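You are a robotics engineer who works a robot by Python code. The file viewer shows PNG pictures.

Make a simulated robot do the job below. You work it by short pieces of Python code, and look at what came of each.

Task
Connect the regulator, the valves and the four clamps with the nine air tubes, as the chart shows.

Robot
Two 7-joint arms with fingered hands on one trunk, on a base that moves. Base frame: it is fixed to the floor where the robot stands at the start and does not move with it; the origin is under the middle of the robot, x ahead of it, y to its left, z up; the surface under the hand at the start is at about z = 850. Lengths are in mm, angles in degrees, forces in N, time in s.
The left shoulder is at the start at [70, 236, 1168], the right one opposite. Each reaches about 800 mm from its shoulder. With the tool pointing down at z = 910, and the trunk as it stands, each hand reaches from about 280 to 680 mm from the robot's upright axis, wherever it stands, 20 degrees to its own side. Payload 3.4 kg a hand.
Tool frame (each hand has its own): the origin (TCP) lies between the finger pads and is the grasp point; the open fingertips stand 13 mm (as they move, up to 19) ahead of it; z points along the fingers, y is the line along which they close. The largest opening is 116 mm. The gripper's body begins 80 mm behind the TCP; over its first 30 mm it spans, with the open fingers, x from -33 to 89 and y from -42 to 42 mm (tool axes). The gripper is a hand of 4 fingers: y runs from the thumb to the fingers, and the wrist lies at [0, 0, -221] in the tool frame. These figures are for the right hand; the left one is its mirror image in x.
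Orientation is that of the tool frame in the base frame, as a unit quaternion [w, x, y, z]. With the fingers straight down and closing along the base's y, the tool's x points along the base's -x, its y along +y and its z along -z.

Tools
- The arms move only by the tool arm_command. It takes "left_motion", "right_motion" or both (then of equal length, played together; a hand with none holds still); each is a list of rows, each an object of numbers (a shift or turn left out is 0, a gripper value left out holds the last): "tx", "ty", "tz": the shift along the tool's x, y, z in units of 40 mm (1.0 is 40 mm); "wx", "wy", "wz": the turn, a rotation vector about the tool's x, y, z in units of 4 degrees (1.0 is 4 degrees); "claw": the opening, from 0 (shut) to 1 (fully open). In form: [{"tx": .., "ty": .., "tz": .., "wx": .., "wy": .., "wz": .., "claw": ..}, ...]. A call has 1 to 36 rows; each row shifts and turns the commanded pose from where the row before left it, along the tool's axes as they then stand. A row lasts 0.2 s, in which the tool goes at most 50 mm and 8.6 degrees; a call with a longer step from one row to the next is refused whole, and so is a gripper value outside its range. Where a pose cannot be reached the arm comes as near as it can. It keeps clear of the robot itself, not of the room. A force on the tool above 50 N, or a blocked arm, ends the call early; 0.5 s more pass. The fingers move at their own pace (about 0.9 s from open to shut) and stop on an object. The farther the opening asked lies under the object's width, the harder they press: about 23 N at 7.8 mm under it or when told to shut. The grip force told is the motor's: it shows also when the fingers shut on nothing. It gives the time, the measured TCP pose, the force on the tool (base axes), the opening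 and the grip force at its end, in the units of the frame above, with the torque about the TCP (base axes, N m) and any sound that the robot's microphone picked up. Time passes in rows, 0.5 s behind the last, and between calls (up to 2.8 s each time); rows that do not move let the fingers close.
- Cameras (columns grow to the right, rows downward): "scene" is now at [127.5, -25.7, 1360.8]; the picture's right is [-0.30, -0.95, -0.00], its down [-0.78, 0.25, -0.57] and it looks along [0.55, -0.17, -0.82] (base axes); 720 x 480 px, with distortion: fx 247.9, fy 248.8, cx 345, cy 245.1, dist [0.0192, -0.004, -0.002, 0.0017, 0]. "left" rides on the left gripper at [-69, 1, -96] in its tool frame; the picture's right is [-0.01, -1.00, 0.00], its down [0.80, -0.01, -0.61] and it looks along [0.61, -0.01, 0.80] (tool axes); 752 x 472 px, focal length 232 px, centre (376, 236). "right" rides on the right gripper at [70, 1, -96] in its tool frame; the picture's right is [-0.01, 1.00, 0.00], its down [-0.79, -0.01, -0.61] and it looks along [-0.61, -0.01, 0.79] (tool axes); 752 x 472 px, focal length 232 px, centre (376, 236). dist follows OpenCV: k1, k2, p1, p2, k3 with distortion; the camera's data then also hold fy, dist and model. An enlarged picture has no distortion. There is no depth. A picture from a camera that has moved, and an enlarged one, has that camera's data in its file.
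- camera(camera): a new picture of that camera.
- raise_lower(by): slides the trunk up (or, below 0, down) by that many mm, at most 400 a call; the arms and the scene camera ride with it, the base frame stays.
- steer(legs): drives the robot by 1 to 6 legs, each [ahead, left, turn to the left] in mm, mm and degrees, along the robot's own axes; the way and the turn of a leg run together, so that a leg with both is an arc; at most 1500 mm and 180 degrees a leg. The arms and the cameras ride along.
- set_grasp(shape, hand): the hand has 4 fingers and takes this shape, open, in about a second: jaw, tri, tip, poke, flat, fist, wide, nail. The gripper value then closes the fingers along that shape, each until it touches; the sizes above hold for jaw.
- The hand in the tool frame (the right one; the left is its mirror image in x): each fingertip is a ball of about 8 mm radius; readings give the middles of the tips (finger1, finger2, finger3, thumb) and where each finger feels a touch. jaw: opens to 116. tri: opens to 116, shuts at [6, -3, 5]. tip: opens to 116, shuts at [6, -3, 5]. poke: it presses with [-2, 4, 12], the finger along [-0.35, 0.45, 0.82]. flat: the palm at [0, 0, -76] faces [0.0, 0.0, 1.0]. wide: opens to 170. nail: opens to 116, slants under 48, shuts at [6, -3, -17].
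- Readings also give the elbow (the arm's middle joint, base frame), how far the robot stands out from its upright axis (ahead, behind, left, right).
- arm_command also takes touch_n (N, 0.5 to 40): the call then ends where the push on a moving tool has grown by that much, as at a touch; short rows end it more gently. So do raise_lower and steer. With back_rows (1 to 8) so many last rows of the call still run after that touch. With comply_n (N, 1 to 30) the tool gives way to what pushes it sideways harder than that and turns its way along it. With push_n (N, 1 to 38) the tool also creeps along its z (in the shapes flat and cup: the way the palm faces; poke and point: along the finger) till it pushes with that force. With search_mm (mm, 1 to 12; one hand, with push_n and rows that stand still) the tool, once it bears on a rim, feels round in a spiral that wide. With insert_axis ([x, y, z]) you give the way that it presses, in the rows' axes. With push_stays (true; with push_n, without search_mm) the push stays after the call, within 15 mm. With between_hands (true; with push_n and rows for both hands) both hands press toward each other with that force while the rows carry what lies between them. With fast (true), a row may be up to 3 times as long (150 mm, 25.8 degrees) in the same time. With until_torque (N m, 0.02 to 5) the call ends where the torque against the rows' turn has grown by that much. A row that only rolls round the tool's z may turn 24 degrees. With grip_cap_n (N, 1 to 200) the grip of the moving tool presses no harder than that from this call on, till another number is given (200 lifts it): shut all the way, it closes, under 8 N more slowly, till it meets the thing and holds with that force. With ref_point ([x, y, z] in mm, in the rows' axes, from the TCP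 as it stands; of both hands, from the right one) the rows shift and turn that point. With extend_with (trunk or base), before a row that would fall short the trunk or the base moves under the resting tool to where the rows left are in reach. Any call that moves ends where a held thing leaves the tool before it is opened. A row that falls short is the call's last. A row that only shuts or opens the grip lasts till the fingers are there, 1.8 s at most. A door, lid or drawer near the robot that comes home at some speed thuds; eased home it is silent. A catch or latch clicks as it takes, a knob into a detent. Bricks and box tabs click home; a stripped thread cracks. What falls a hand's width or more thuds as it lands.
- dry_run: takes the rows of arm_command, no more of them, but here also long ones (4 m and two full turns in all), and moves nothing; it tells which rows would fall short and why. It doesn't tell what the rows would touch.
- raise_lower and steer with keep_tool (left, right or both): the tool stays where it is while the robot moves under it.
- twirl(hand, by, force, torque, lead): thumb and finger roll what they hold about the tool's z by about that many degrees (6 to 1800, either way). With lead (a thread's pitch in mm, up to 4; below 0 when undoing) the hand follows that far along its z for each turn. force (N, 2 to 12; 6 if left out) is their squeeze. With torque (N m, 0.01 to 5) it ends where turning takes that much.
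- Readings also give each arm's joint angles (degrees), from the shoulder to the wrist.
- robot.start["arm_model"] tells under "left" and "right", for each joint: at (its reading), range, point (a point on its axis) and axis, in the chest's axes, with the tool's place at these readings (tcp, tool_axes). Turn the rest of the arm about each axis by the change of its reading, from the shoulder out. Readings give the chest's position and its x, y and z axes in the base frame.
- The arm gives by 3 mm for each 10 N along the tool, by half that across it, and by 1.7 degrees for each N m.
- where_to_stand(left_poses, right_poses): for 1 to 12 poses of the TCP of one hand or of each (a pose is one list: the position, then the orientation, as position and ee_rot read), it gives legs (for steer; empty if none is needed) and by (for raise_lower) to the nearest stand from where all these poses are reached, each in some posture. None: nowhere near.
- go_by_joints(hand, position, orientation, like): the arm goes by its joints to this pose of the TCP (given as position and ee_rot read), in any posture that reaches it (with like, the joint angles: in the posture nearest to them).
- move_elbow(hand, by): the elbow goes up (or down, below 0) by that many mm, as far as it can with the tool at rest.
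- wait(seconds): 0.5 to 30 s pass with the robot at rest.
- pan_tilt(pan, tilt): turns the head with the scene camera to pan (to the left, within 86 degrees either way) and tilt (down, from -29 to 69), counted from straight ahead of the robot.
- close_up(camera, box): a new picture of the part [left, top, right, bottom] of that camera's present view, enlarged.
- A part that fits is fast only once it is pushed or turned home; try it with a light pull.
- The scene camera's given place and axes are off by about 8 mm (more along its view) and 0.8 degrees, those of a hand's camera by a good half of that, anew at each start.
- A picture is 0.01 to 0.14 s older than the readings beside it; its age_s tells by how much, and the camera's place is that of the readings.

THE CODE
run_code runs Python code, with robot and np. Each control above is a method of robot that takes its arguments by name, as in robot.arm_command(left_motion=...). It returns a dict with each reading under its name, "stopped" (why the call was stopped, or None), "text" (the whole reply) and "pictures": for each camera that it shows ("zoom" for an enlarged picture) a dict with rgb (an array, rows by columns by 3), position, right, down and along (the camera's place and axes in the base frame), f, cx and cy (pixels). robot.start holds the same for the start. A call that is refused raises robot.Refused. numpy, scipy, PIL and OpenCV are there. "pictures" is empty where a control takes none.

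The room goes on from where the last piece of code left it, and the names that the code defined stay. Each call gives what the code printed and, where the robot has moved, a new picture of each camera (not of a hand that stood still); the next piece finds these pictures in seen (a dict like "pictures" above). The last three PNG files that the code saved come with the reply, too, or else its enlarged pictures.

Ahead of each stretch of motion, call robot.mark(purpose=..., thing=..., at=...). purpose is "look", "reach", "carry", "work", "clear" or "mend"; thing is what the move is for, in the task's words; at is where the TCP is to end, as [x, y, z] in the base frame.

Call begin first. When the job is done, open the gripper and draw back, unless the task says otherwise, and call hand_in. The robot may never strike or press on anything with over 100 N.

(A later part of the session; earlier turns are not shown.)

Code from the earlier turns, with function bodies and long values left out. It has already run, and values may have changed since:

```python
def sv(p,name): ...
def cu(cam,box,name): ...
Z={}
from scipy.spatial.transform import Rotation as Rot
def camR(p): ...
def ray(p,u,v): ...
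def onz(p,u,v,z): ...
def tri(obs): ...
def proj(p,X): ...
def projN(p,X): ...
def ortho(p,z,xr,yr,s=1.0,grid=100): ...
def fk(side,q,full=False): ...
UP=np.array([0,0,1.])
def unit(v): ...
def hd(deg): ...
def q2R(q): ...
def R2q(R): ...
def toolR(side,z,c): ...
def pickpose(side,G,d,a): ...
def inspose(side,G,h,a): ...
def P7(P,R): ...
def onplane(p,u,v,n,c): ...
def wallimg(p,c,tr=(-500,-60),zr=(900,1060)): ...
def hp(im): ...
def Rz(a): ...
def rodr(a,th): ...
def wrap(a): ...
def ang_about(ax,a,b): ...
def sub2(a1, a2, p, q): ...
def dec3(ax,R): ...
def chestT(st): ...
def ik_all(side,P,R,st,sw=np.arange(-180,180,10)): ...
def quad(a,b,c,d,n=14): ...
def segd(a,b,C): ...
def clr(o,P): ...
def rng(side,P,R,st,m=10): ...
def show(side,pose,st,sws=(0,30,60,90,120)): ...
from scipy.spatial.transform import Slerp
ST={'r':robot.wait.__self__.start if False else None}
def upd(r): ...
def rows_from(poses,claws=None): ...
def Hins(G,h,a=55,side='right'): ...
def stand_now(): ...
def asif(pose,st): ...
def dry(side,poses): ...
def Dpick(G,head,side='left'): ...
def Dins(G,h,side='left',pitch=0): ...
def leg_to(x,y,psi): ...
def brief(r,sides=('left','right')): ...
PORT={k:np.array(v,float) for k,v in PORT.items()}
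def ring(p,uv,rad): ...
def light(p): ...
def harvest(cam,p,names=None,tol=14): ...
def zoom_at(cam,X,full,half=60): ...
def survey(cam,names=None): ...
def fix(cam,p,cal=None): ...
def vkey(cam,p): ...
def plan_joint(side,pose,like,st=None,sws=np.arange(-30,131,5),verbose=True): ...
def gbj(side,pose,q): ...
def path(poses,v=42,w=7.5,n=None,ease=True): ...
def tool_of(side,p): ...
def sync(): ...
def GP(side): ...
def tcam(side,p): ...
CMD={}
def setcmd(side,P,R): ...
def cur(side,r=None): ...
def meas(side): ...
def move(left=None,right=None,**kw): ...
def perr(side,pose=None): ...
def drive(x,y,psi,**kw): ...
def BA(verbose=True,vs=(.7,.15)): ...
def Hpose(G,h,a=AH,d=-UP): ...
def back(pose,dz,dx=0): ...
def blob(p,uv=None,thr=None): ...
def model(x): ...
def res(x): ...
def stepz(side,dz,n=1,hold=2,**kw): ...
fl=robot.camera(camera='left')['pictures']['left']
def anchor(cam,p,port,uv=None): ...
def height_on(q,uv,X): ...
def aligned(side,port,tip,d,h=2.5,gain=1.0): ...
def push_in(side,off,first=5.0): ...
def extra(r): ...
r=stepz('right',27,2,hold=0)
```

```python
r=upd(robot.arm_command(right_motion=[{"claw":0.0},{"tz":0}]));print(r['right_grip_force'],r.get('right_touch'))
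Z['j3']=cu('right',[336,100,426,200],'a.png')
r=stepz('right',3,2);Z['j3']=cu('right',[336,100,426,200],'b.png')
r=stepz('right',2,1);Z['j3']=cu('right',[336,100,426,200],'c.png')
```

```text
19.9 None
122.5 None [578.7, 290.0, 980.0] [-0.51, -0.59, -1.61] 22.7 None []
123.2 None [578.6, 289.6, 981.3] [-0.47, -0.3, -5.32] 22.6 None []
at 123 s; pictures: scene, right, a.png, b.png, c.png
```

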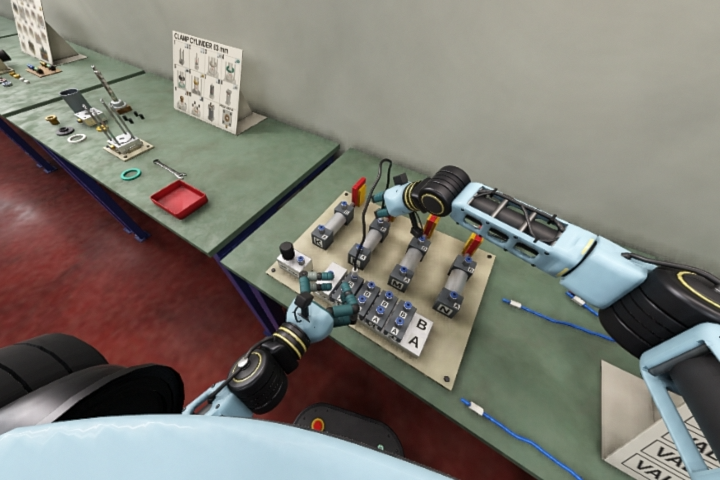

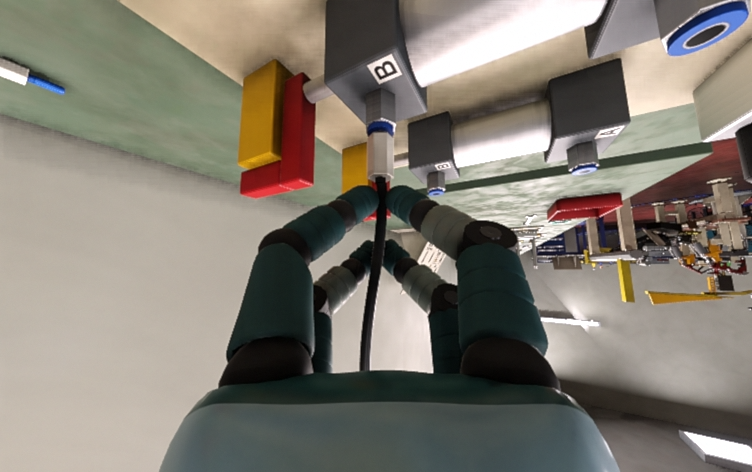

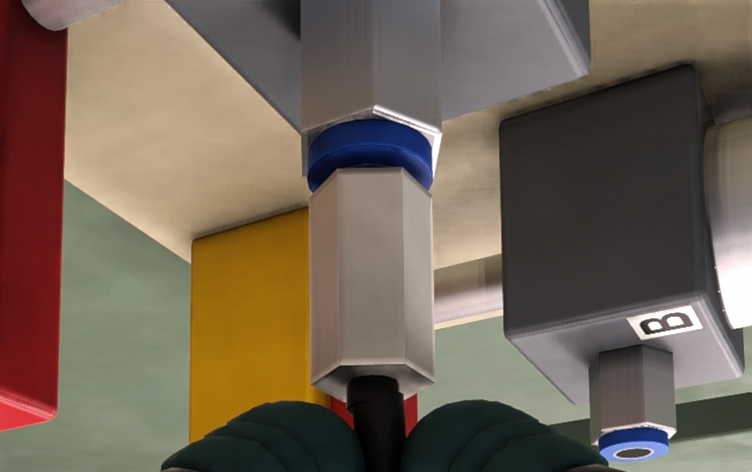

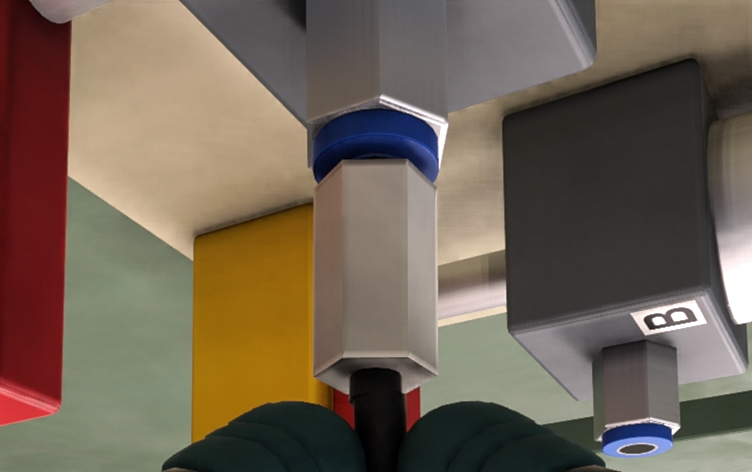

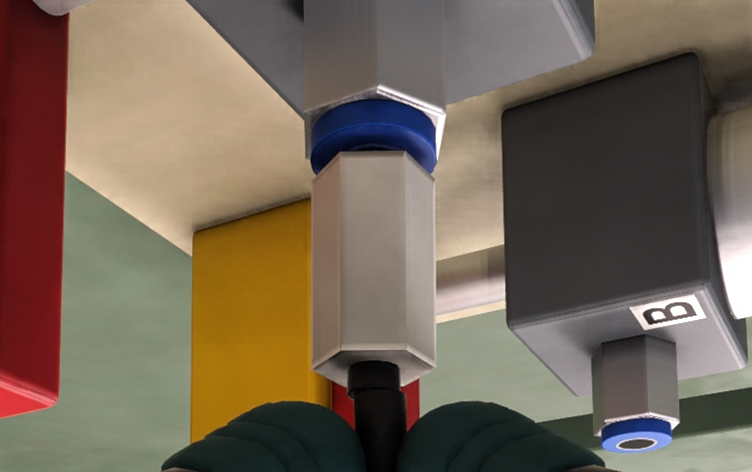

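```python
def rf(P,st=None):
    c,Rc=chestT(st or stand_now());return c+Rc@np.array(P,float)
def parkR():
    st=stand_now();return Hpose(rf([430,-290,60]),st[2]+35)
robot.mark(purpose="clear",thing="first black air tube at clamp L",at=parkR()[0].round().tolist())
r=stepz('right',-4,1,hold=0)
r=upd(robot.arm_command(right_motion=[{"claw":30/116}]))
P,R=cur('right')
r=move(right=[(P-55*hd(55)+[0,0,20],R),(P-130*hd(60)+[0,0,110],R),parkR()],v=38);brief(r)
fs=robot.camera(camera='scene')['pictures']['scene'];fl=robot.camera(camera='left')['pictures']['left']
Z['b1s']=zoom_at('scene',[255,-30,856],fs,45);sv(Z['b1s'],'a.png')
Z['j1']=zoom_at('left',PORT['1B']+[0,0,10],fl,45);sv(Z['j1'],'b.png');Z['j2']=zoom_at('left',PORT['LB']+[0,0,10],fl,45);sv(Z['j2'],'c.png')
```

```text
124.5 None [578.0, 289.7, 979.2] [-0.3, -0.3, 2.1] 22.8 None []
t 130.3 stopped: None | base [-20.5, 129.1, 9.9] chest z 1229.9
  left [325.5, 282.3, 981.8] F [0.1, 0.3, 0.8] w 22.2 gf 0.0 q [-46.  22. -25. 141. -63. -17. 150.] E [-172.  435. 1031.]
  right [461.0, -72.0, 1306.7] F [-0.2, 0.8, -0.3] w 29.6 gf 0.0 q [100.  78. -52. 112. 108. -90. -83.] E [ 209. -337. 1260.]
  > right joints allow a turn about the tool's z of: [250.0, -90.0]
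at 130 s; pictures: scene, right, a.png, b.png, c.png
```

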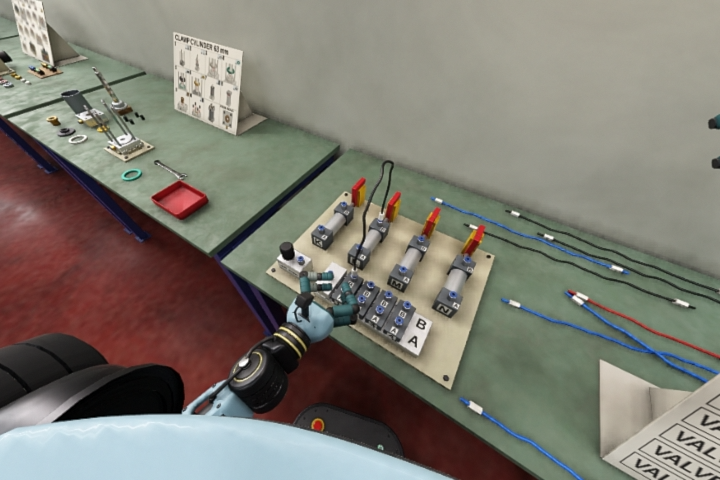

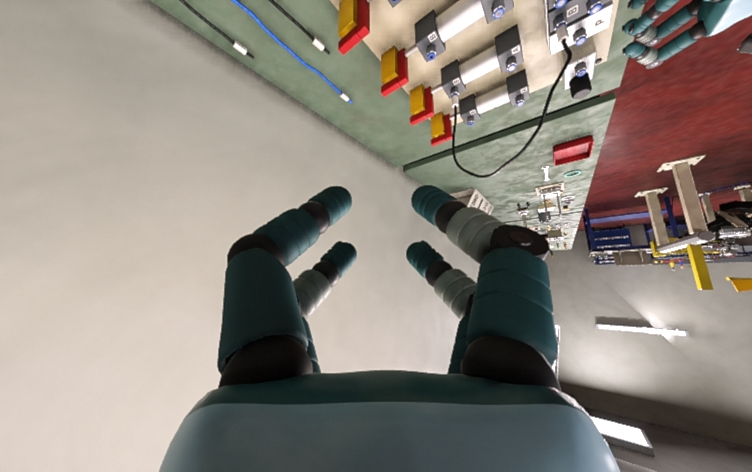

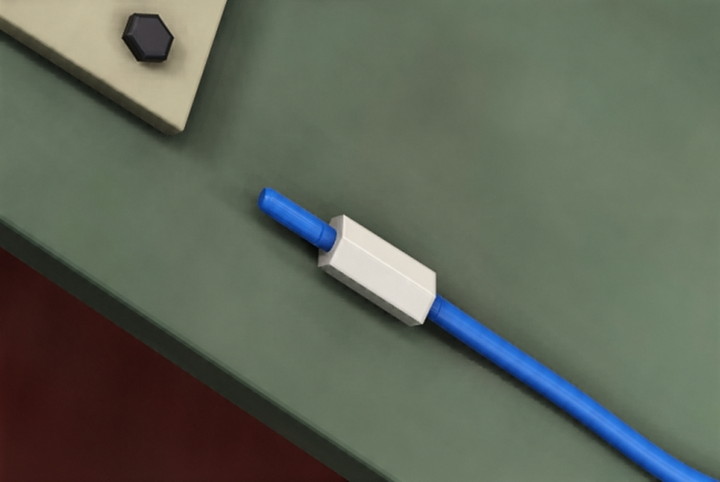

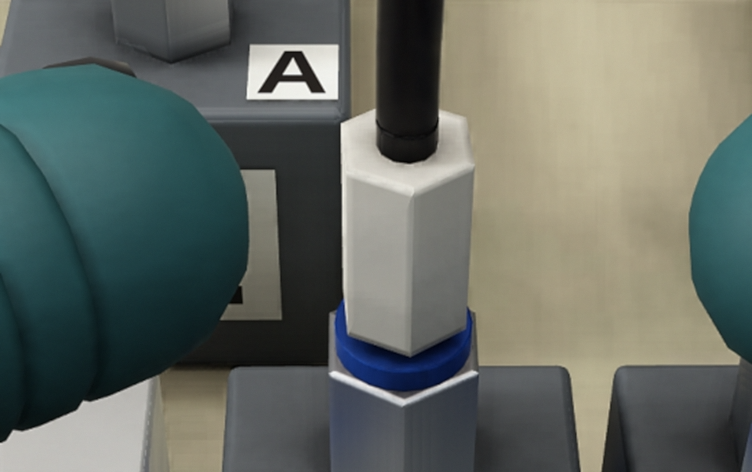

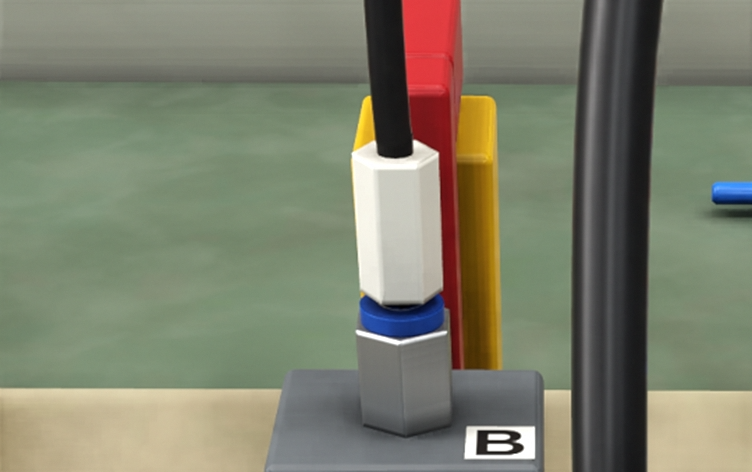

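```python
ZS=856.0
def sleeve_on_table(p,tip_uv,rear_uv):
    t=onz(p,*tip_uv,ZS);rr=onz(p,*rear_uv,ZS);d=unit(t-rr);print('tip',t,'rear',rr,'len',round(np.linalg.norm(t-rr),1),'head',round(np.degrees(np.arctan2(d[1],d[0])),1))
    rr=0.5*(t+rr)-19*d;return rr,d,float(np.degrees(np.arctan2(d[1],d[0])))
rr,d,head=sleeve_on_table(fix('scene',Z['b1s']),(262,196),(429,304))
G=rr+6.5*d
sF=(-90,-70,-5,1228)
pre=Dpick(G+[0,0,135],head);tr=asif(pre,sF);print(pre[0],tr[0])
show('left',pre,sF,(30,60,90));show('left',Dpick(G,head),sF,(30,60,90))
mid=(np.array([300,262,1010.]),Slerp([0,1],Rot.from_matrix([cur('left')[1],tr[1]]))(0.45).as_matrix())
move(left=[mid,tr,asif(Dpick(G,head),sF)],dryonly=True)
```

```text
tip [254.22 -10.22 856.  ] rear [248.63 -50.26 856.  ] len 40.4 head 82.1
[247.07 -61.44 973.7 ] [302.94 223.24 975.6 ]
    60 [  57.   24.  -68.  121.   67. -111.   84.] E [ 231.  227. 1097.] clr 182
    60 [  57.   24.  -68.  121. -113.  111.  -96.] E [ 231.  227. 1097.] clr 182
    90 [ 87.  28. -94. 121.  85. -87.  90.] E [ 260.  243. 1214.] clr 182
    90 [ 87.  28. -94. 121. -95.  87. -90.] E [ 260.  243. 1214.] clr 182
    30 [  21.   16.  -54.  111.   28. -109.   58.] E [117. 203. 984.] clr 70
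    30 [  21.   16.  -54.  111. -152.  109. -122.] E [117. 203. 984.] clr 70
    60 [ 47.  26. -79. 111.  51. -94.  77.] E [ 198.  239. 1056.] clr 142
    60 [  47.   26.  -79.  111. -129.   94. -103.] E [ 198.  239. 1056.] clr 142
    90 [  75.   25. -107.  111.   68.  -74.   89.] E [ 254.  228. 1155.] clr 148
    90 [  75.   25. -107.  111. -112.   74.  -91.] E [ 254.  228. 1155.] clr 148
19 rows; left hand would fall short: row 2, 3, 4, 5, 6, 7, 8, 9, 10, 11, 12, 13, 14, 15 (row 2: joint 4 at its end (1 is at the shoulder); short by 10.0 mm and 7.0 degrees; another posture of the arm reaches the last pose; with extend_with the robot looks for a place from which the rows are in reach)
left fingertips at the last pose, as now bent (base frame): [[325.0, 206.0, 857.0], [321.0, 244.0, 857.0], [282.0, 239.0, 857.0], [288.0, 202.0, 858.0]]
at 130 s; pictures: scene
```

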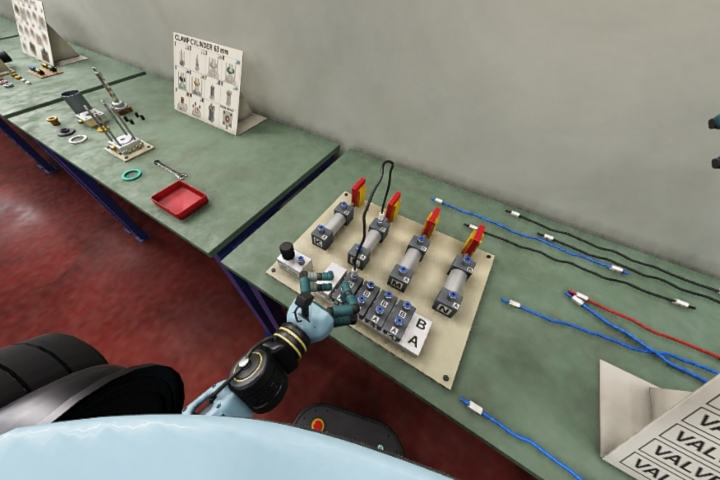

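```python
def slerp(Ra,Rb,s): return Slerp([0,1],Rot.from_matrix([Ra,Rb]))(s).as_matrix()
sF=(-140,-80,-5,1228)
tr=asif(pre,sF);mid=(0.5*(cur('left')[0]+tr[0])+[50,-30,25],slerp(cur('left')[1],tr[1],0.5))
move(left=[mid,tr,asif(Dpick(G,head),sF)],dryonly=True)
```

```text
19 rows; left hand would fall short: row 2, 3, 4, 5, 6, 7, 8, 9, 10, 11, 12, 13, 14 (row 2: joint 4 at its end (1 is at the shoulder); short by 9.0 mm and 4.0 degrees; another posture of the arm reaches the last pose; with extend_with the robot looks for a place from which the rows are in reach)
left fingertips at the last pose, as now bent (base frame): [[371.0, 229.0, 857.0], [366.0, 267.0, 858.0], [328.0, 262.0, 858.0], [333.0, 224.0, 858.0]]
at 130 s; pictures: scene
```

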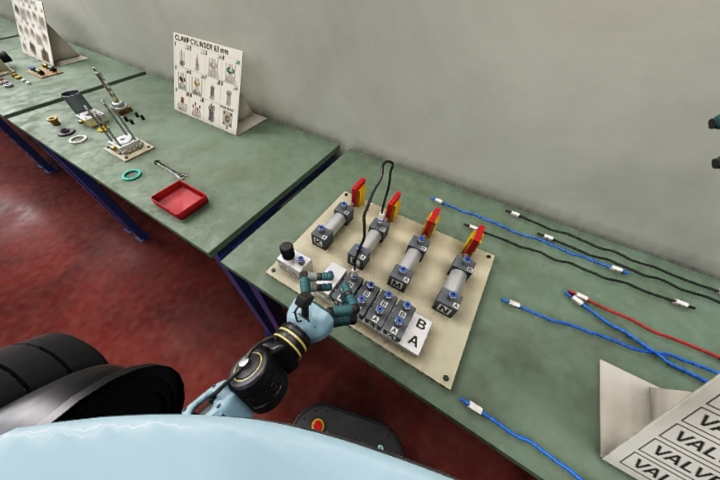

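```python
def shoulder(side,st=None): return rf([67.6,237.9 if side=='left' else -234.3,0],st)
def wristp(pose): return pose[0]-221.5*pose[1][:,2]
def wpath(side,a,b,k=4,bulge=0.,lag=0.):
    S=shoulder(side);va,vb=wristp(a)-S,wristp(b)-S;la,lb=np.linalg.norm(va),np.linalg.norm(vb);out=[]
    for s in np.linspace(0,1,k+1)[1:-1]:
        v=unit((1-s)*va/la+s*vb/lb)*((1-s)*la+s*lb+bulge*np.sin(np.pi*s));R=slerp(a[1],b[1],s**(1+lag));out.append((S+v+221.5*R[:,2],R))
    return out+[b]
wp=wpath('left',cur('left'),tr,5,bulge=30)
for p in wp: print(p[0].round(),round(np.linalg.norm(wristp(p)-shoulder('left'))))
move(left=wp+[asif(Dpick(G,head),sF)],dryonly=True)
```

```text
[361. 231. 918.] 291
[389. 195. 884.] 326
[397. 185. 887.] 349
[381. 204. 921.] 362
[349. 246. 976.] 368
19 rows; every row is in reach
left fingertips at the last pose, as now bent (base frame): [[371.0, 229.0, 857.0], [366.0, 267.0, 858.0], [328.0, 262.0, 858.0], [333.0, 224.0, 858.0]]
at 130 s; pictures: scene
```

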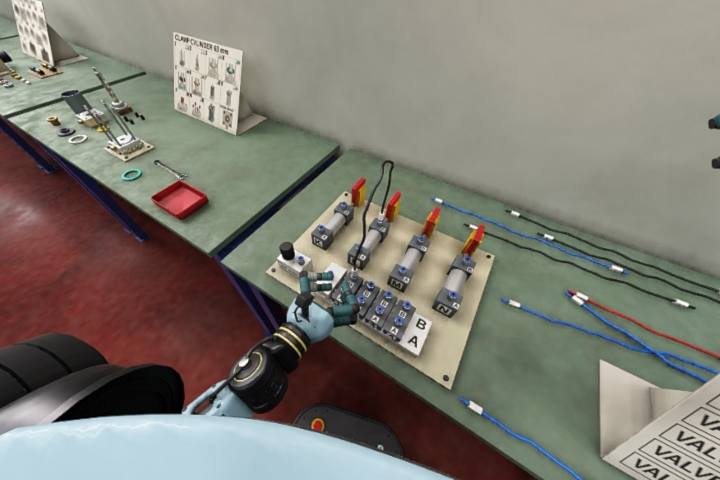

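```python
wp=wpath('left',cur('left'),tr,6,bulge=20,lag=1.0)
for p in wp: print(p[0].round(),round(np.linalg.norm(wristp(p)-shoulder('left'))))
move(left=wp,dryonly=True)
def drive(x,y,psi,**kw):
    b0=np.array(ST['r']['robot x, y, heading']);r=upd(robot.steer(legs=[leg_to(x,y,psi)],**kw));b1=np.array(r['robot x, y, heading']);M=Rz(b1[2]-b0[2])
    for s in list(CMD):
        P,R=CMD[s];P=np.r_[b1[:2],0]+M@(P-np.r_[b0[:2],0]);Pm,Rm=meas(s)
        CMD[s]=(0.5*(P+Pm) if np.linalg.norm(P-Pm)<5 else Pm,slerp(M@R,Rm,0.5))
    return r
CMD['left']=(0.5*(meas('left')[0]+np.array([326,284.6,980.6])),meas('left')[1])
robot.mark(purpose="reach",thing="first blue air tube",at=Dpick(G,head)[0].round().tolist())
r=drive(*sF[:3]);brief(r)
wp=wpath('left',cur('left'),pre,6,bulge=20,lag=1.0);print([p[0].round() for p in wp])
if min(p[0][2] for p in wp)>930:
    r=move(left=wp,lclaw=23);brief(r,['left']);perr('left')
    fl=robot.camera(camera='left')['pictures']['left'];Z['p']=zoom_at('left',G+5*d,fl,55);sv(Z['p'],'a.png')
```

```text
[368. 263. 970.] 279
[412. 230. 959.] 306
[443. 197. 950.] 329
[445. 177. 945.] 346
[410. 189. 947.] 359
[349. 246. 976.] 368
17 rows; every row is in reach
left fingertips at the last pose, as now bent (base frame): [[371.0, 228.0, 992.0], [366.0, 266.0, 993.0], [327.0, 261.0, 992.0], [333.0, 224.0, 993.0]]
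t 132.5 stopped: None | base [-142.2, -75.4, -5.1] chest z 1228.8
  left [232.3, -16.2, 981.6] F [0.2, -1.2, -0.2] w 22.2 gf 0.2 q [-46.  22. -25. 141. -63. -17. 150.] E [-210.  257. 1030.]
  right [273.8, -394.3, 1306.1] F [-0.7, -0.3, -0.1] w 29.6 gf 0.1 q [100.  78. -52. 112. 108. -90. -83.] E [ -38. -586. 1260.]
[array([269., -50., 969.]), array([304., -92., 958.]), array([ 325., -132.,  949.]), array([ 322., -152.,  943.]), array([ 291., -132.,  945.]), array([247., -61., 974.])]
t 137.0 stopped: None | base [-142.2, -75.4, -5.1] chest z 1229.6
  left [248.7, -58.9, 973.6] F [-0.7, 0.6, 0.2] w 23.3 gf 0.0 q [  56.   24.  -63.  113.   65. -111.   74.] E [ 180.  222. 1096.]
  > left joints allow a turn about the tool's z of: [250.0, -100.0]
  err left [ 1.6  2.5 -0.1] [-0.1 -0.1  0.1]
at 137 s; pictures: scene, right, left, a.png
```

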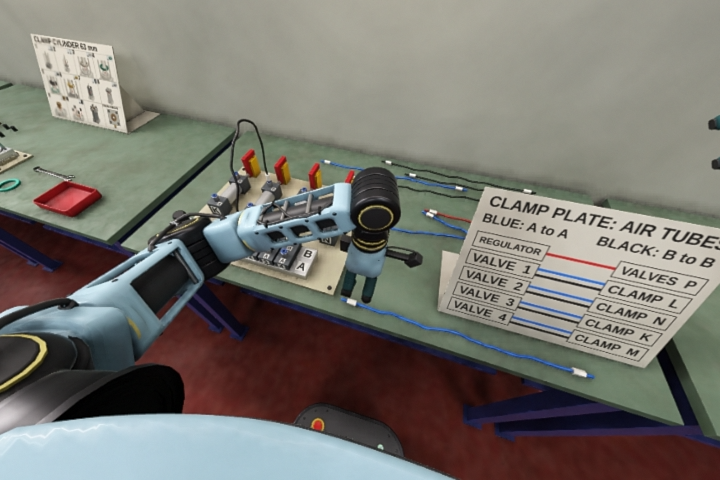

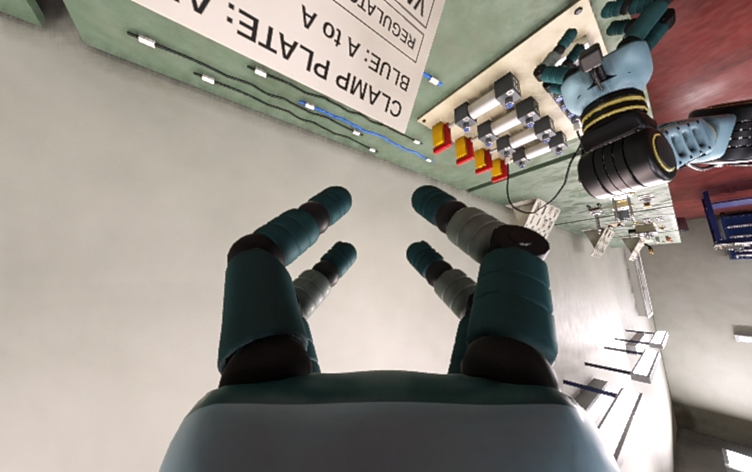

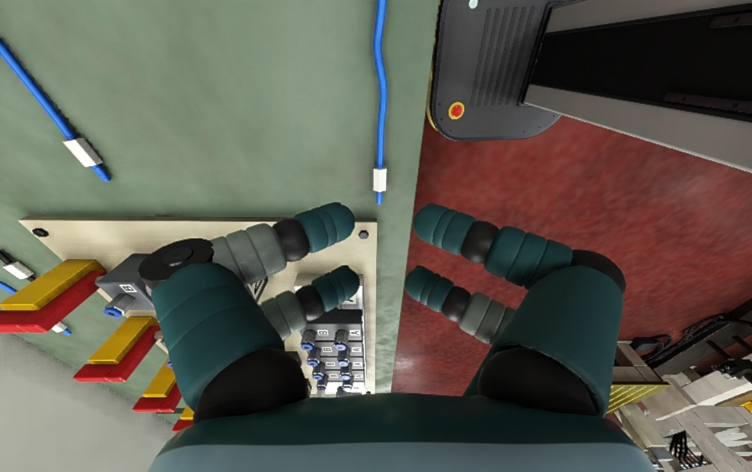

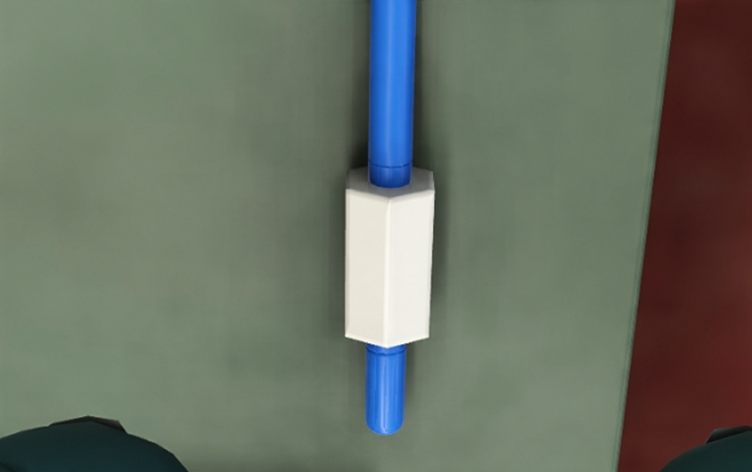

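```python
YL0=-0.8
def pick_target(p,ridge_rear,ridge_front,z_ball=861.5,along=6.5):
    t=tcam('left',p);P,R=cur('left');zt=0.5*(P[2]+meas('left')[0][2])-863.0
    a,b=onz(t,*ridge_rear,zt),onz(t,*ridge_front,zt);L=np.linalg.norm(b-a);d=unit(b-a);c=0.5*(a+b)-[0,YL0,0]
    g=c+(along-11)*d;yaw=np.degrees(np.arctan2(d[1],d[0]));print('sleeve len',L.round(1),'pinch in tool',g,'yaw',yaw.round(1))
    Gw=P+R@g;Gw[2]=z_ball+(P[2]-0.5*(P[2]+meas('left')[0][2]));dw=R@d
    return Dpick(Gw,np.degrees(np.arctan2(dw[1],dw[0])))
t=pick_target(Z['p'],(390,198),(387,346));print(t[0])
r=move(left=[t],v=32,hold=1);brief(r,['left']);perr('left')
Z['p']=cu('left',[296,180,456,320],'a.png')
```

```text
sleeve len 21.9 pinch in tool [ 17.29  -0.75 110.65] yaw -0.4
[246.21 -63.04 844.25]
t 138.7 stopped: None | base [-142.2, -75.4, -5.1] chest z 1228.6
  left [248.9, -60.1, 843.2] F [0.0, 0.1, -0.7] w 23.3 gf 0.0 q [ 52.  27. -79. 104.  56. -91.  71.] E [ 162.  233. 1074.]
  > left joints allow a turn about the tool's z of: [250.0, -140.0]
  err left [ 2.7  2.9 -1. ] [ 0.1 -0.1 -0.4]
at 139 s; pictures: scene, left, a.png
```

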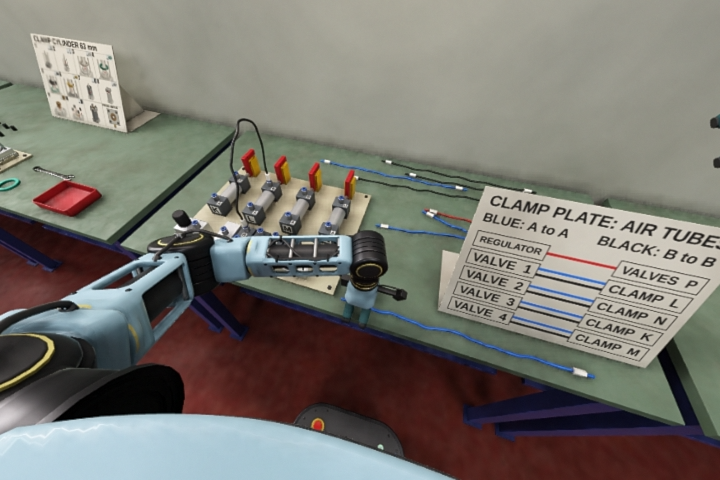

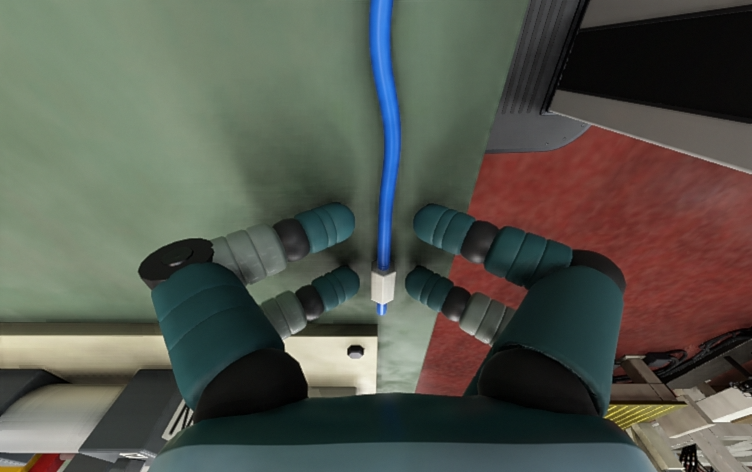

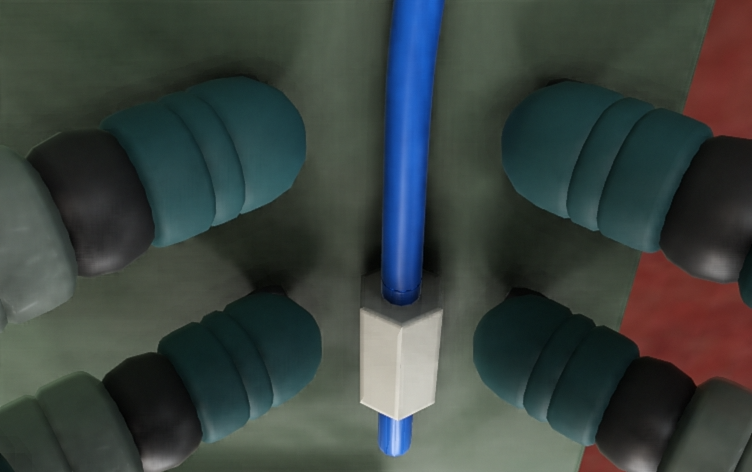

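```python
def blend(side,k=0.5):
    P,R=CMD[side];Pm,Rm=meas(side);CMD[side]=(P+k*(Pm-P),slerp(R,Rm,k*0.6))
blend('left',0.8)
def nail_close(push=5,cap=5):
    P,R=cur('left')
    r=upd(robot.arm_command(left_motion=[{"tz":2.0/40}]+[{"tz":0}]*3,push_n=push));print(' press',r['left_position'],r['left_ft_force'])
    r=upd(robot.arm_command(left_motion=[{"claw":0.0}]+[{"tz":0}]*3,push_n=push,grip_cap_n=cap));print(' shut',r['left_position'],r['left_mean force'],r['left_grip_force'],r['left_fingertips'][1:3],r.get('left_touch'))
    Z['p']=cu('left',[296,180,456,320],'a.png')
    r=upd(robot.arm_command(left_motion=[{"tz":-0.2}]*3));print(' lift',r['left_position'],r['left_grip_force'],r['left_fingertips'][1:3],r.get('left_touch'))
    CMD['left']=(np.r_[0.5*(P+meas('left')[0])[:2],meas('left')[0][2]],R)
    Z['p2']=cu('left',[296,180,456,320],'b.png');return r
r=nail_close()
```

```text
press [248.6, -61.6, 841.7] [-0.1, -0.6, 4.6]
 shut [249.2, -61.0, 840.8] [0.02, 0.4, 4.66] 5.5 [[19.6, 12.4, -17.1], [19.1, -12.3, -17.8]] [[-16.8, 4.8, -9.3], [18.3, 6.7, -14.9], [18.7, -6.4, -14.8], [-16.5, -3.7, -9.3]]
 lift [247.9, -59.6, 864.1] 4.7 [[19.6, 12.4, -17.1], [19.1, -12.3, -17.8]] [None, [17.7, 7.5, -15.0], [18.9, -7.5, -15.7], None]
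at 143 s; pictures: scene, left, a.png, b.png
```

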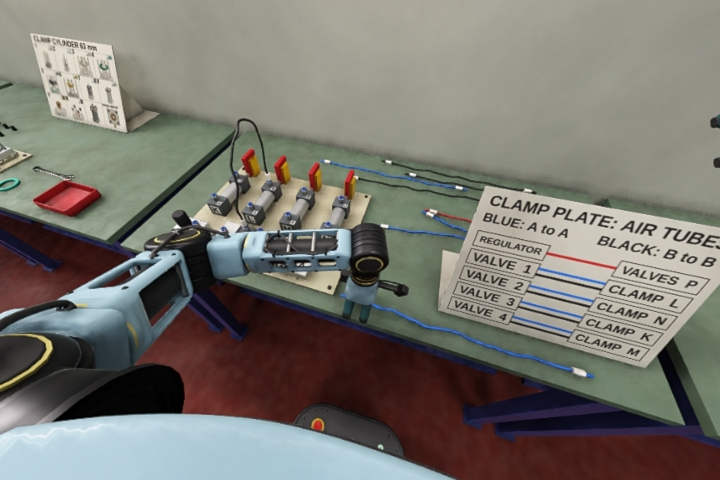

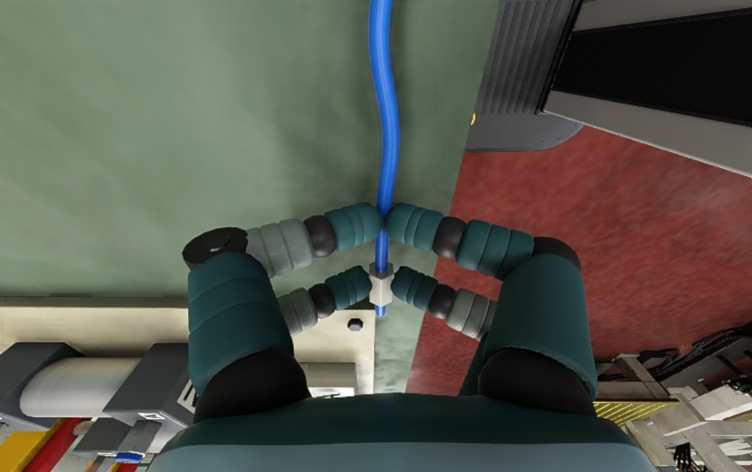

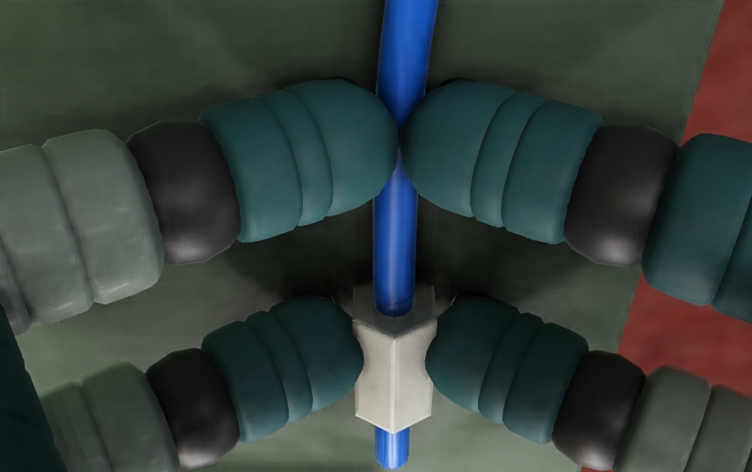

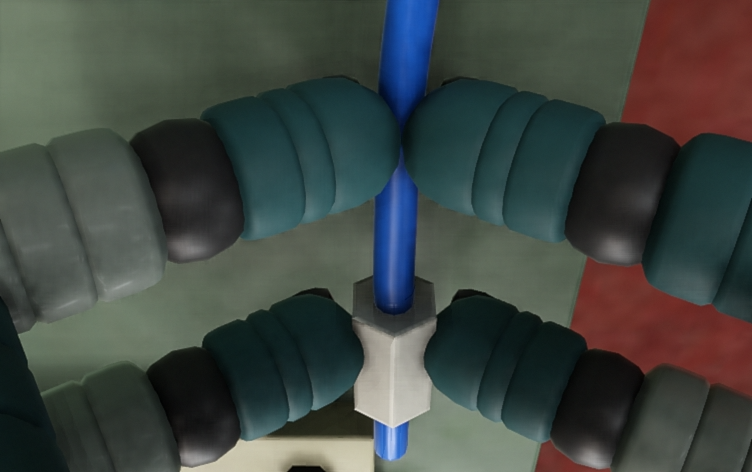

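```python
sI=(-20,130,10,1228)
carryI=Dins([440,180,1530],-22,pitch=3);carry=asif(carryI,sI);print(carry[0])
P,R=cur('left')
wp=[(P+[0,-4,60],R),Dins([265,-75,1170],-97,pitch=55),Dins([290,-120,1400],-80,pitch=15),carry]
move(left=wp,v=32,w=6,dryonly=True)
robot.mark(purpose="carry",thing="first blue air tube",at=carryI[0].round().tolist())
r=move(left=wp,v=32,w=6);brief(r,['left']);print(r['left_fingertips'][1:3])
Z['p2']=cu('left',[296,180,456,320],'b.png')
```

```text
[ 333.02 -160.38 1548.87]
26 rows; every row is in reach
left fingertips at the last pose, as now bent (base frame): [[326.0, -143.0, 1568.0], [326.0, -138.0, 1530.0], [311.0, -158.0, 1530.0], [316.0, -156.0, 1568.0]]
t 148.8 stopped: None | base [-142.2, -75.4, -5.1] chest z 1227.5
  left [333.4, -158.7, 1548.2] F [0.0, 0.8, 0.1] w 2.4 gf 5.2 q [107.  11. -40.  96.  45. -82. 132.] E [ 207.  165. 1326.]
  > left_touch: [-, [18.3, 5.9, -15.7], [17.8, -4.8, -15.2], -]
  > left joints allow a turn about the tool's z of: [320.0, -70.0]
[[19.6, 11.4, -17.7], [18.8, -11.5, -17.8]]
at 149 s; pictures: scene, left, b.png
```

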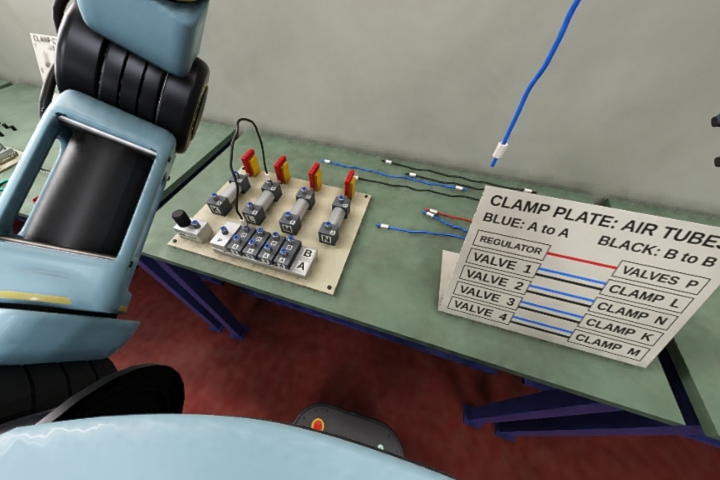

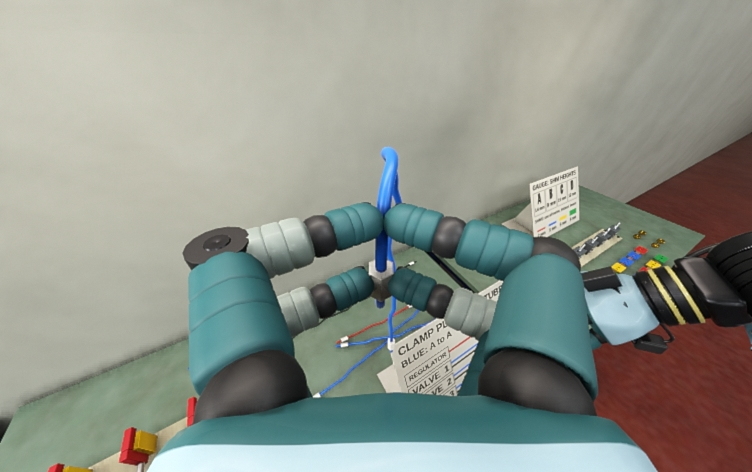

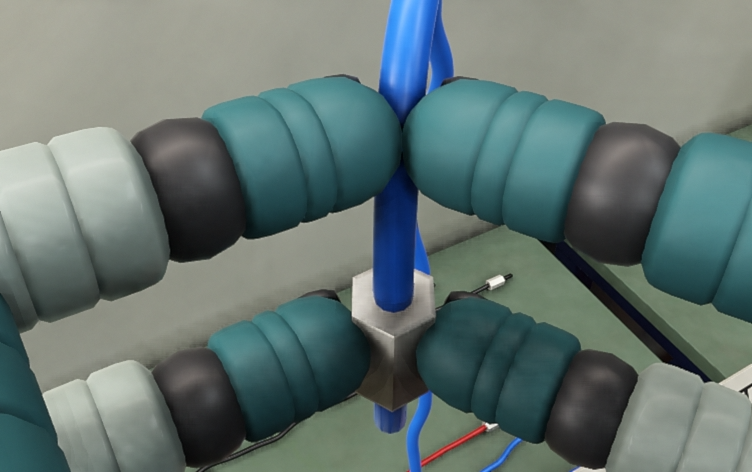

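```python
sI=(-55,130,10,1228)
r=drive(*sI[:3]);brief(r)
r=upd(robot.wait(seconds=1.5))
def hang_views():
    P,R=cur('left');G=P+R@GP('left');h=unit(np.r_[R[:2,2],0]);E=G+138*h-[0,0,345]
    fs=robot.camera(camera='scene')['pictures']['scene'];fr=robot.camera(camera='right')['pictures']['right']
    Z['h1']=zoom_at('scene',E,fs,45);sv(Z['h1'],'a.png');Z['h2']=zoom_at('right',E,fr,55);sv(Z['h2'],'b.png');print('expected',E)
hang_views()
```

```text
t 154.5 stopped: None | base [-53.9, 130.8, 9.9] chest z 1228.0
  left [425.6, 172.1, 1549.5] F [0.5, -0.2, 0.1] w 2.4 gf 5.1 q [107.  11. -40.  96.  45. -82. 132.] E [ 221.  452. 1329.]
  right [431.1, -68.5, 1306.0] F [0.5, -0.1, -0.2] w 29.6 gf 0.1 q [100.  77. -52. 112. 108. -91. -83.] E [ 180. -336. 1259.]
  > left_touch: [-, [18.6, 6.1, -14.7], [18.1, -5.3, -15.2], -]
expected [ 537.32  126.92 1186.11]
at 157 s; pictures: scene, right, left, a.png, b.png
```

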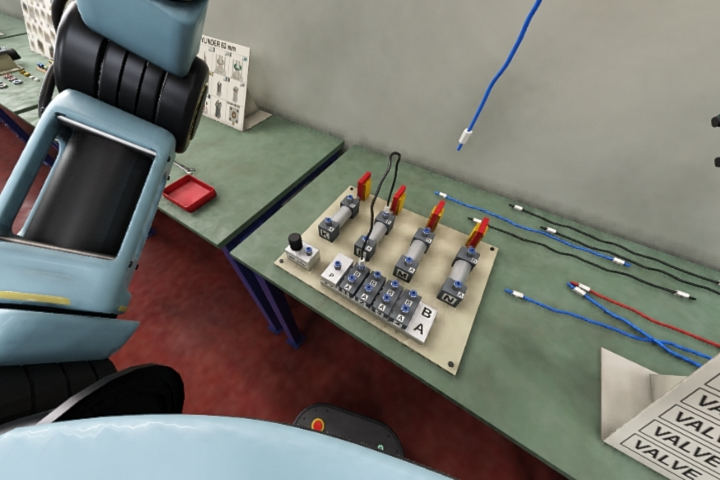

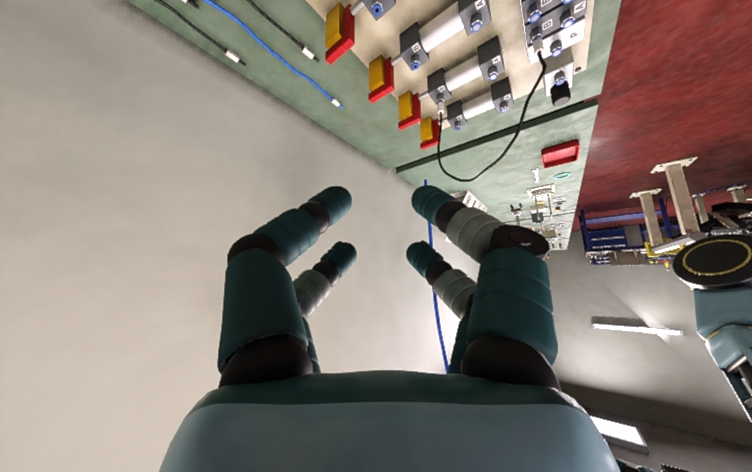

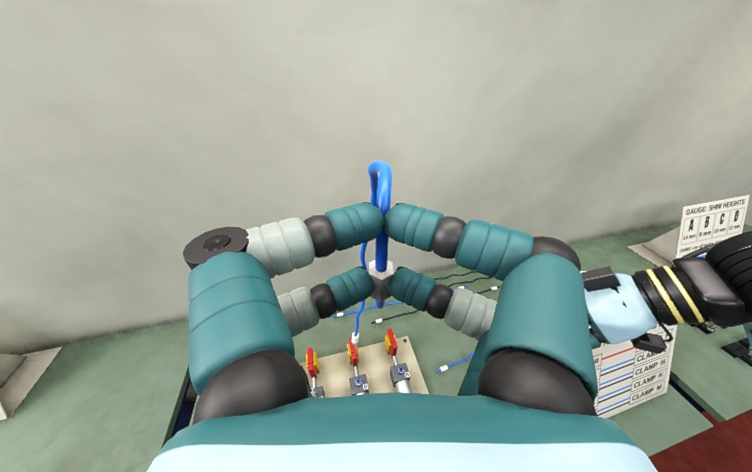

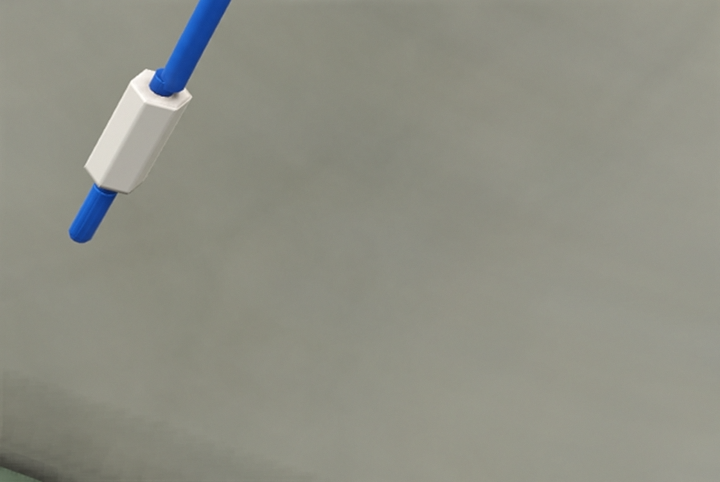

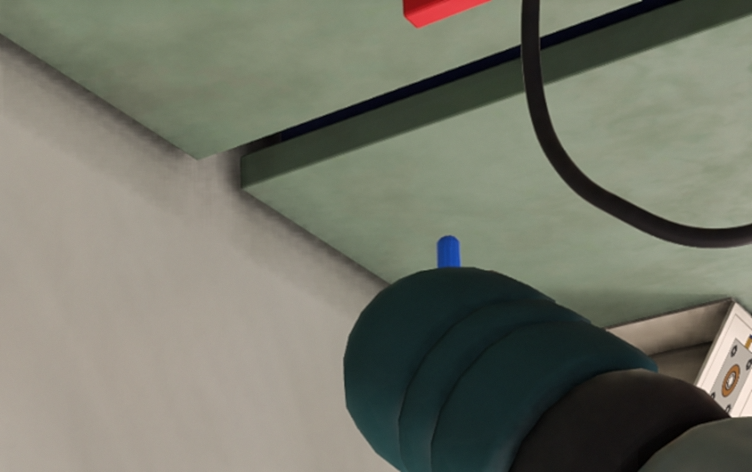

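```python
a,b=fix('scene',Z['h1']),fix('right',Z['h2']);print(tri([(a,81,234),(b,448,242)]))
HY=42
Gh=np.array([545,128,1198.]);g=Hpose(Gh,HY);pre=(g[0]-85*hd(HY)+[0,0,45],g[1])
robot.mark(purpose="reach",thing="free end of the first blue air tube",at=g[0].round().tolist())
r=move(right=[pre],v=30);brief(r,['right']);blend('right')
def hang_track(E,n=3,dt=0.5):
    for i in range(n):
        fs=robot.camera(camera='scene')['pictures']['scene'];fr=robot.camera(camera='right')['pictures']['right']
        Z['h1']=zoom_at('scene',E,fs,45);Z['h2']=zoom_at('right',E,fr,55)
        try:
            u=blob(Z['h1'],thr=165);print(ST['r']['time'],np.round(u))
        except Exception as e: print('no blob')
        if i<n-1: upd(robot.wait(seconds=dt))
    sv(Z['h1'],'a.png');sv(Z['h2'],'b.png')
hang_track(Gh)
```

```text
(array([ 560.54,  188.22, 1158.3 ]), [2.68, 2.68])
t 159.9 stopped: None | base [-54.0, 130.8, 9.9] chest z 1229.4
  right [488.5, 80.7, 1259.5] F [-0.3, -0.4, -1.0] w 29.6 gf 0.0 q [ 98.  53. -62. 110.  87. -83. -63.] E [ 271. -257. 1267.]
  > left_touch: [-, [17.8, 6.2, -14.6], [18.1, -5.5, -15.7], -]
  > right joints allow a turn about the tool's z of: [230.0, -100.0]
159.9 [347. 297.]
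161.4 [353. 305.]
161.9 [359. 308.]
at 162 s; pictures: scene, right, a.png, b.png
```

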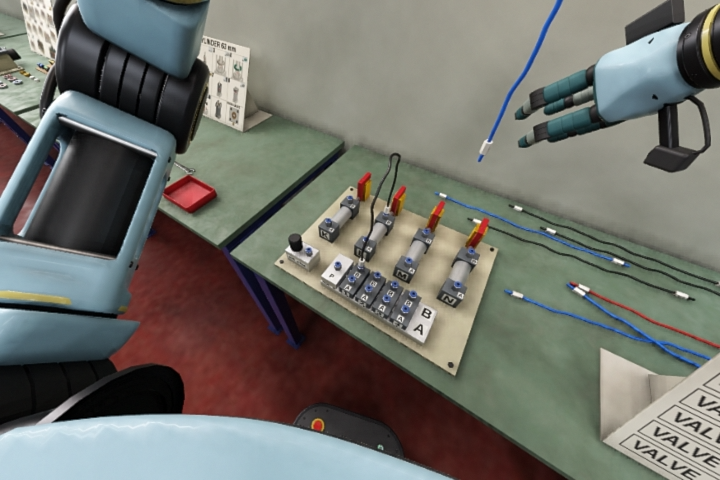

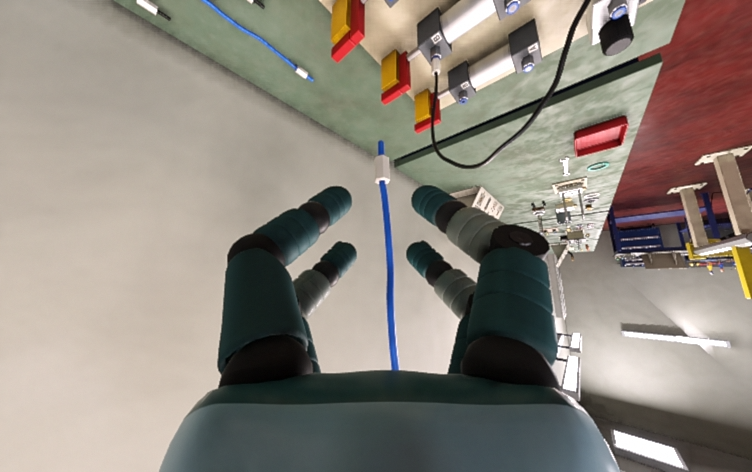

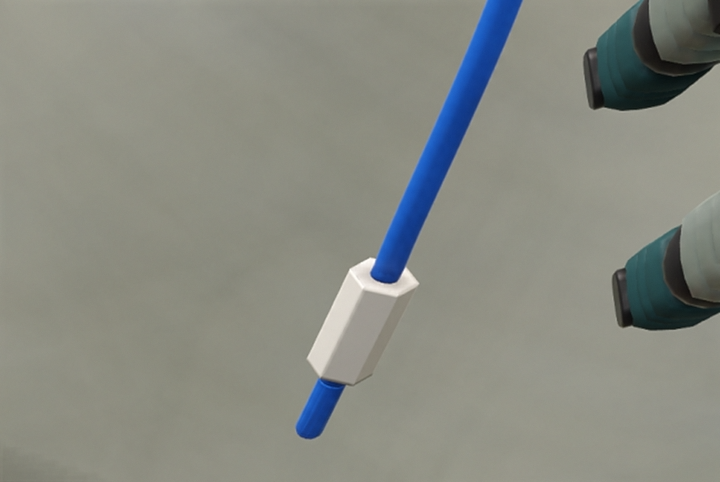

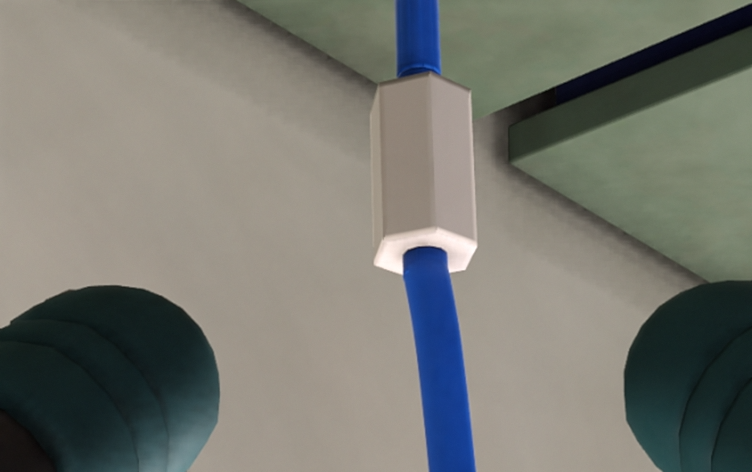

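```python
a,b=fix('scene',Z['h1']),fix('right',Z['h2'])
rear,e1=tri([(a,385,277),(b,426,253)]);fr,e2=tri([(a,339,368),(b,421,100)]);ax=unit(fr-rear);print(rear,e1,fr,e2,ax)
def go_grasp(rear,ax,HY):
    g=Hpose(rear+7.5*ax,HY,d=unit(ax-2*UP));g=(g[0]+g[1]@np.array([0,-1.8,0]),g[1])
    r=move(right=[(g[0]-35*hd(HY)+[0,0,15],g[1]),g],v=25,hold=1);brief(r,['right']);perr('right')
    fs=robot.camera(camera='scene')['pictures']['scene']
    Z['h1']=zoom_at('scene',rear,fs,45);sv(Z['h1'],'a.png');Z['h2']=cu('right',[316,130,446,260],'b.png')
go_grasp(rear,ax,HY)
```

```text
[ 536.76  126.51 1197.76] [0.16, 0.16] [ 537.52  126.56 1175.86] [0.26, 0.26] [ 0.03  0.   -1.  ]
t 163.5 stopped: None | base [-54.0, 130.8, 9.9] chest z 1229.4
  right [547.5, 132.7, 1206.1] F [0.0, 0.6, -1.4] w 29.6 gf 0.0 q [ 92.  42. -68.  99.  77. -75. -66.] E [ 302. -214. 1246.]
  > left_touch: [-, [17.2, 6.0, -15.0], [17.9, -4.8, -15.4], -]
  > right joints allow a turn about the tool's z of: [240.0, -100.0]
  err right [ 1.5  0.3 -0.7] [-0.2  0.2 -0.1]
at 164 s; pictures: scene, right, a.png, b.png
```

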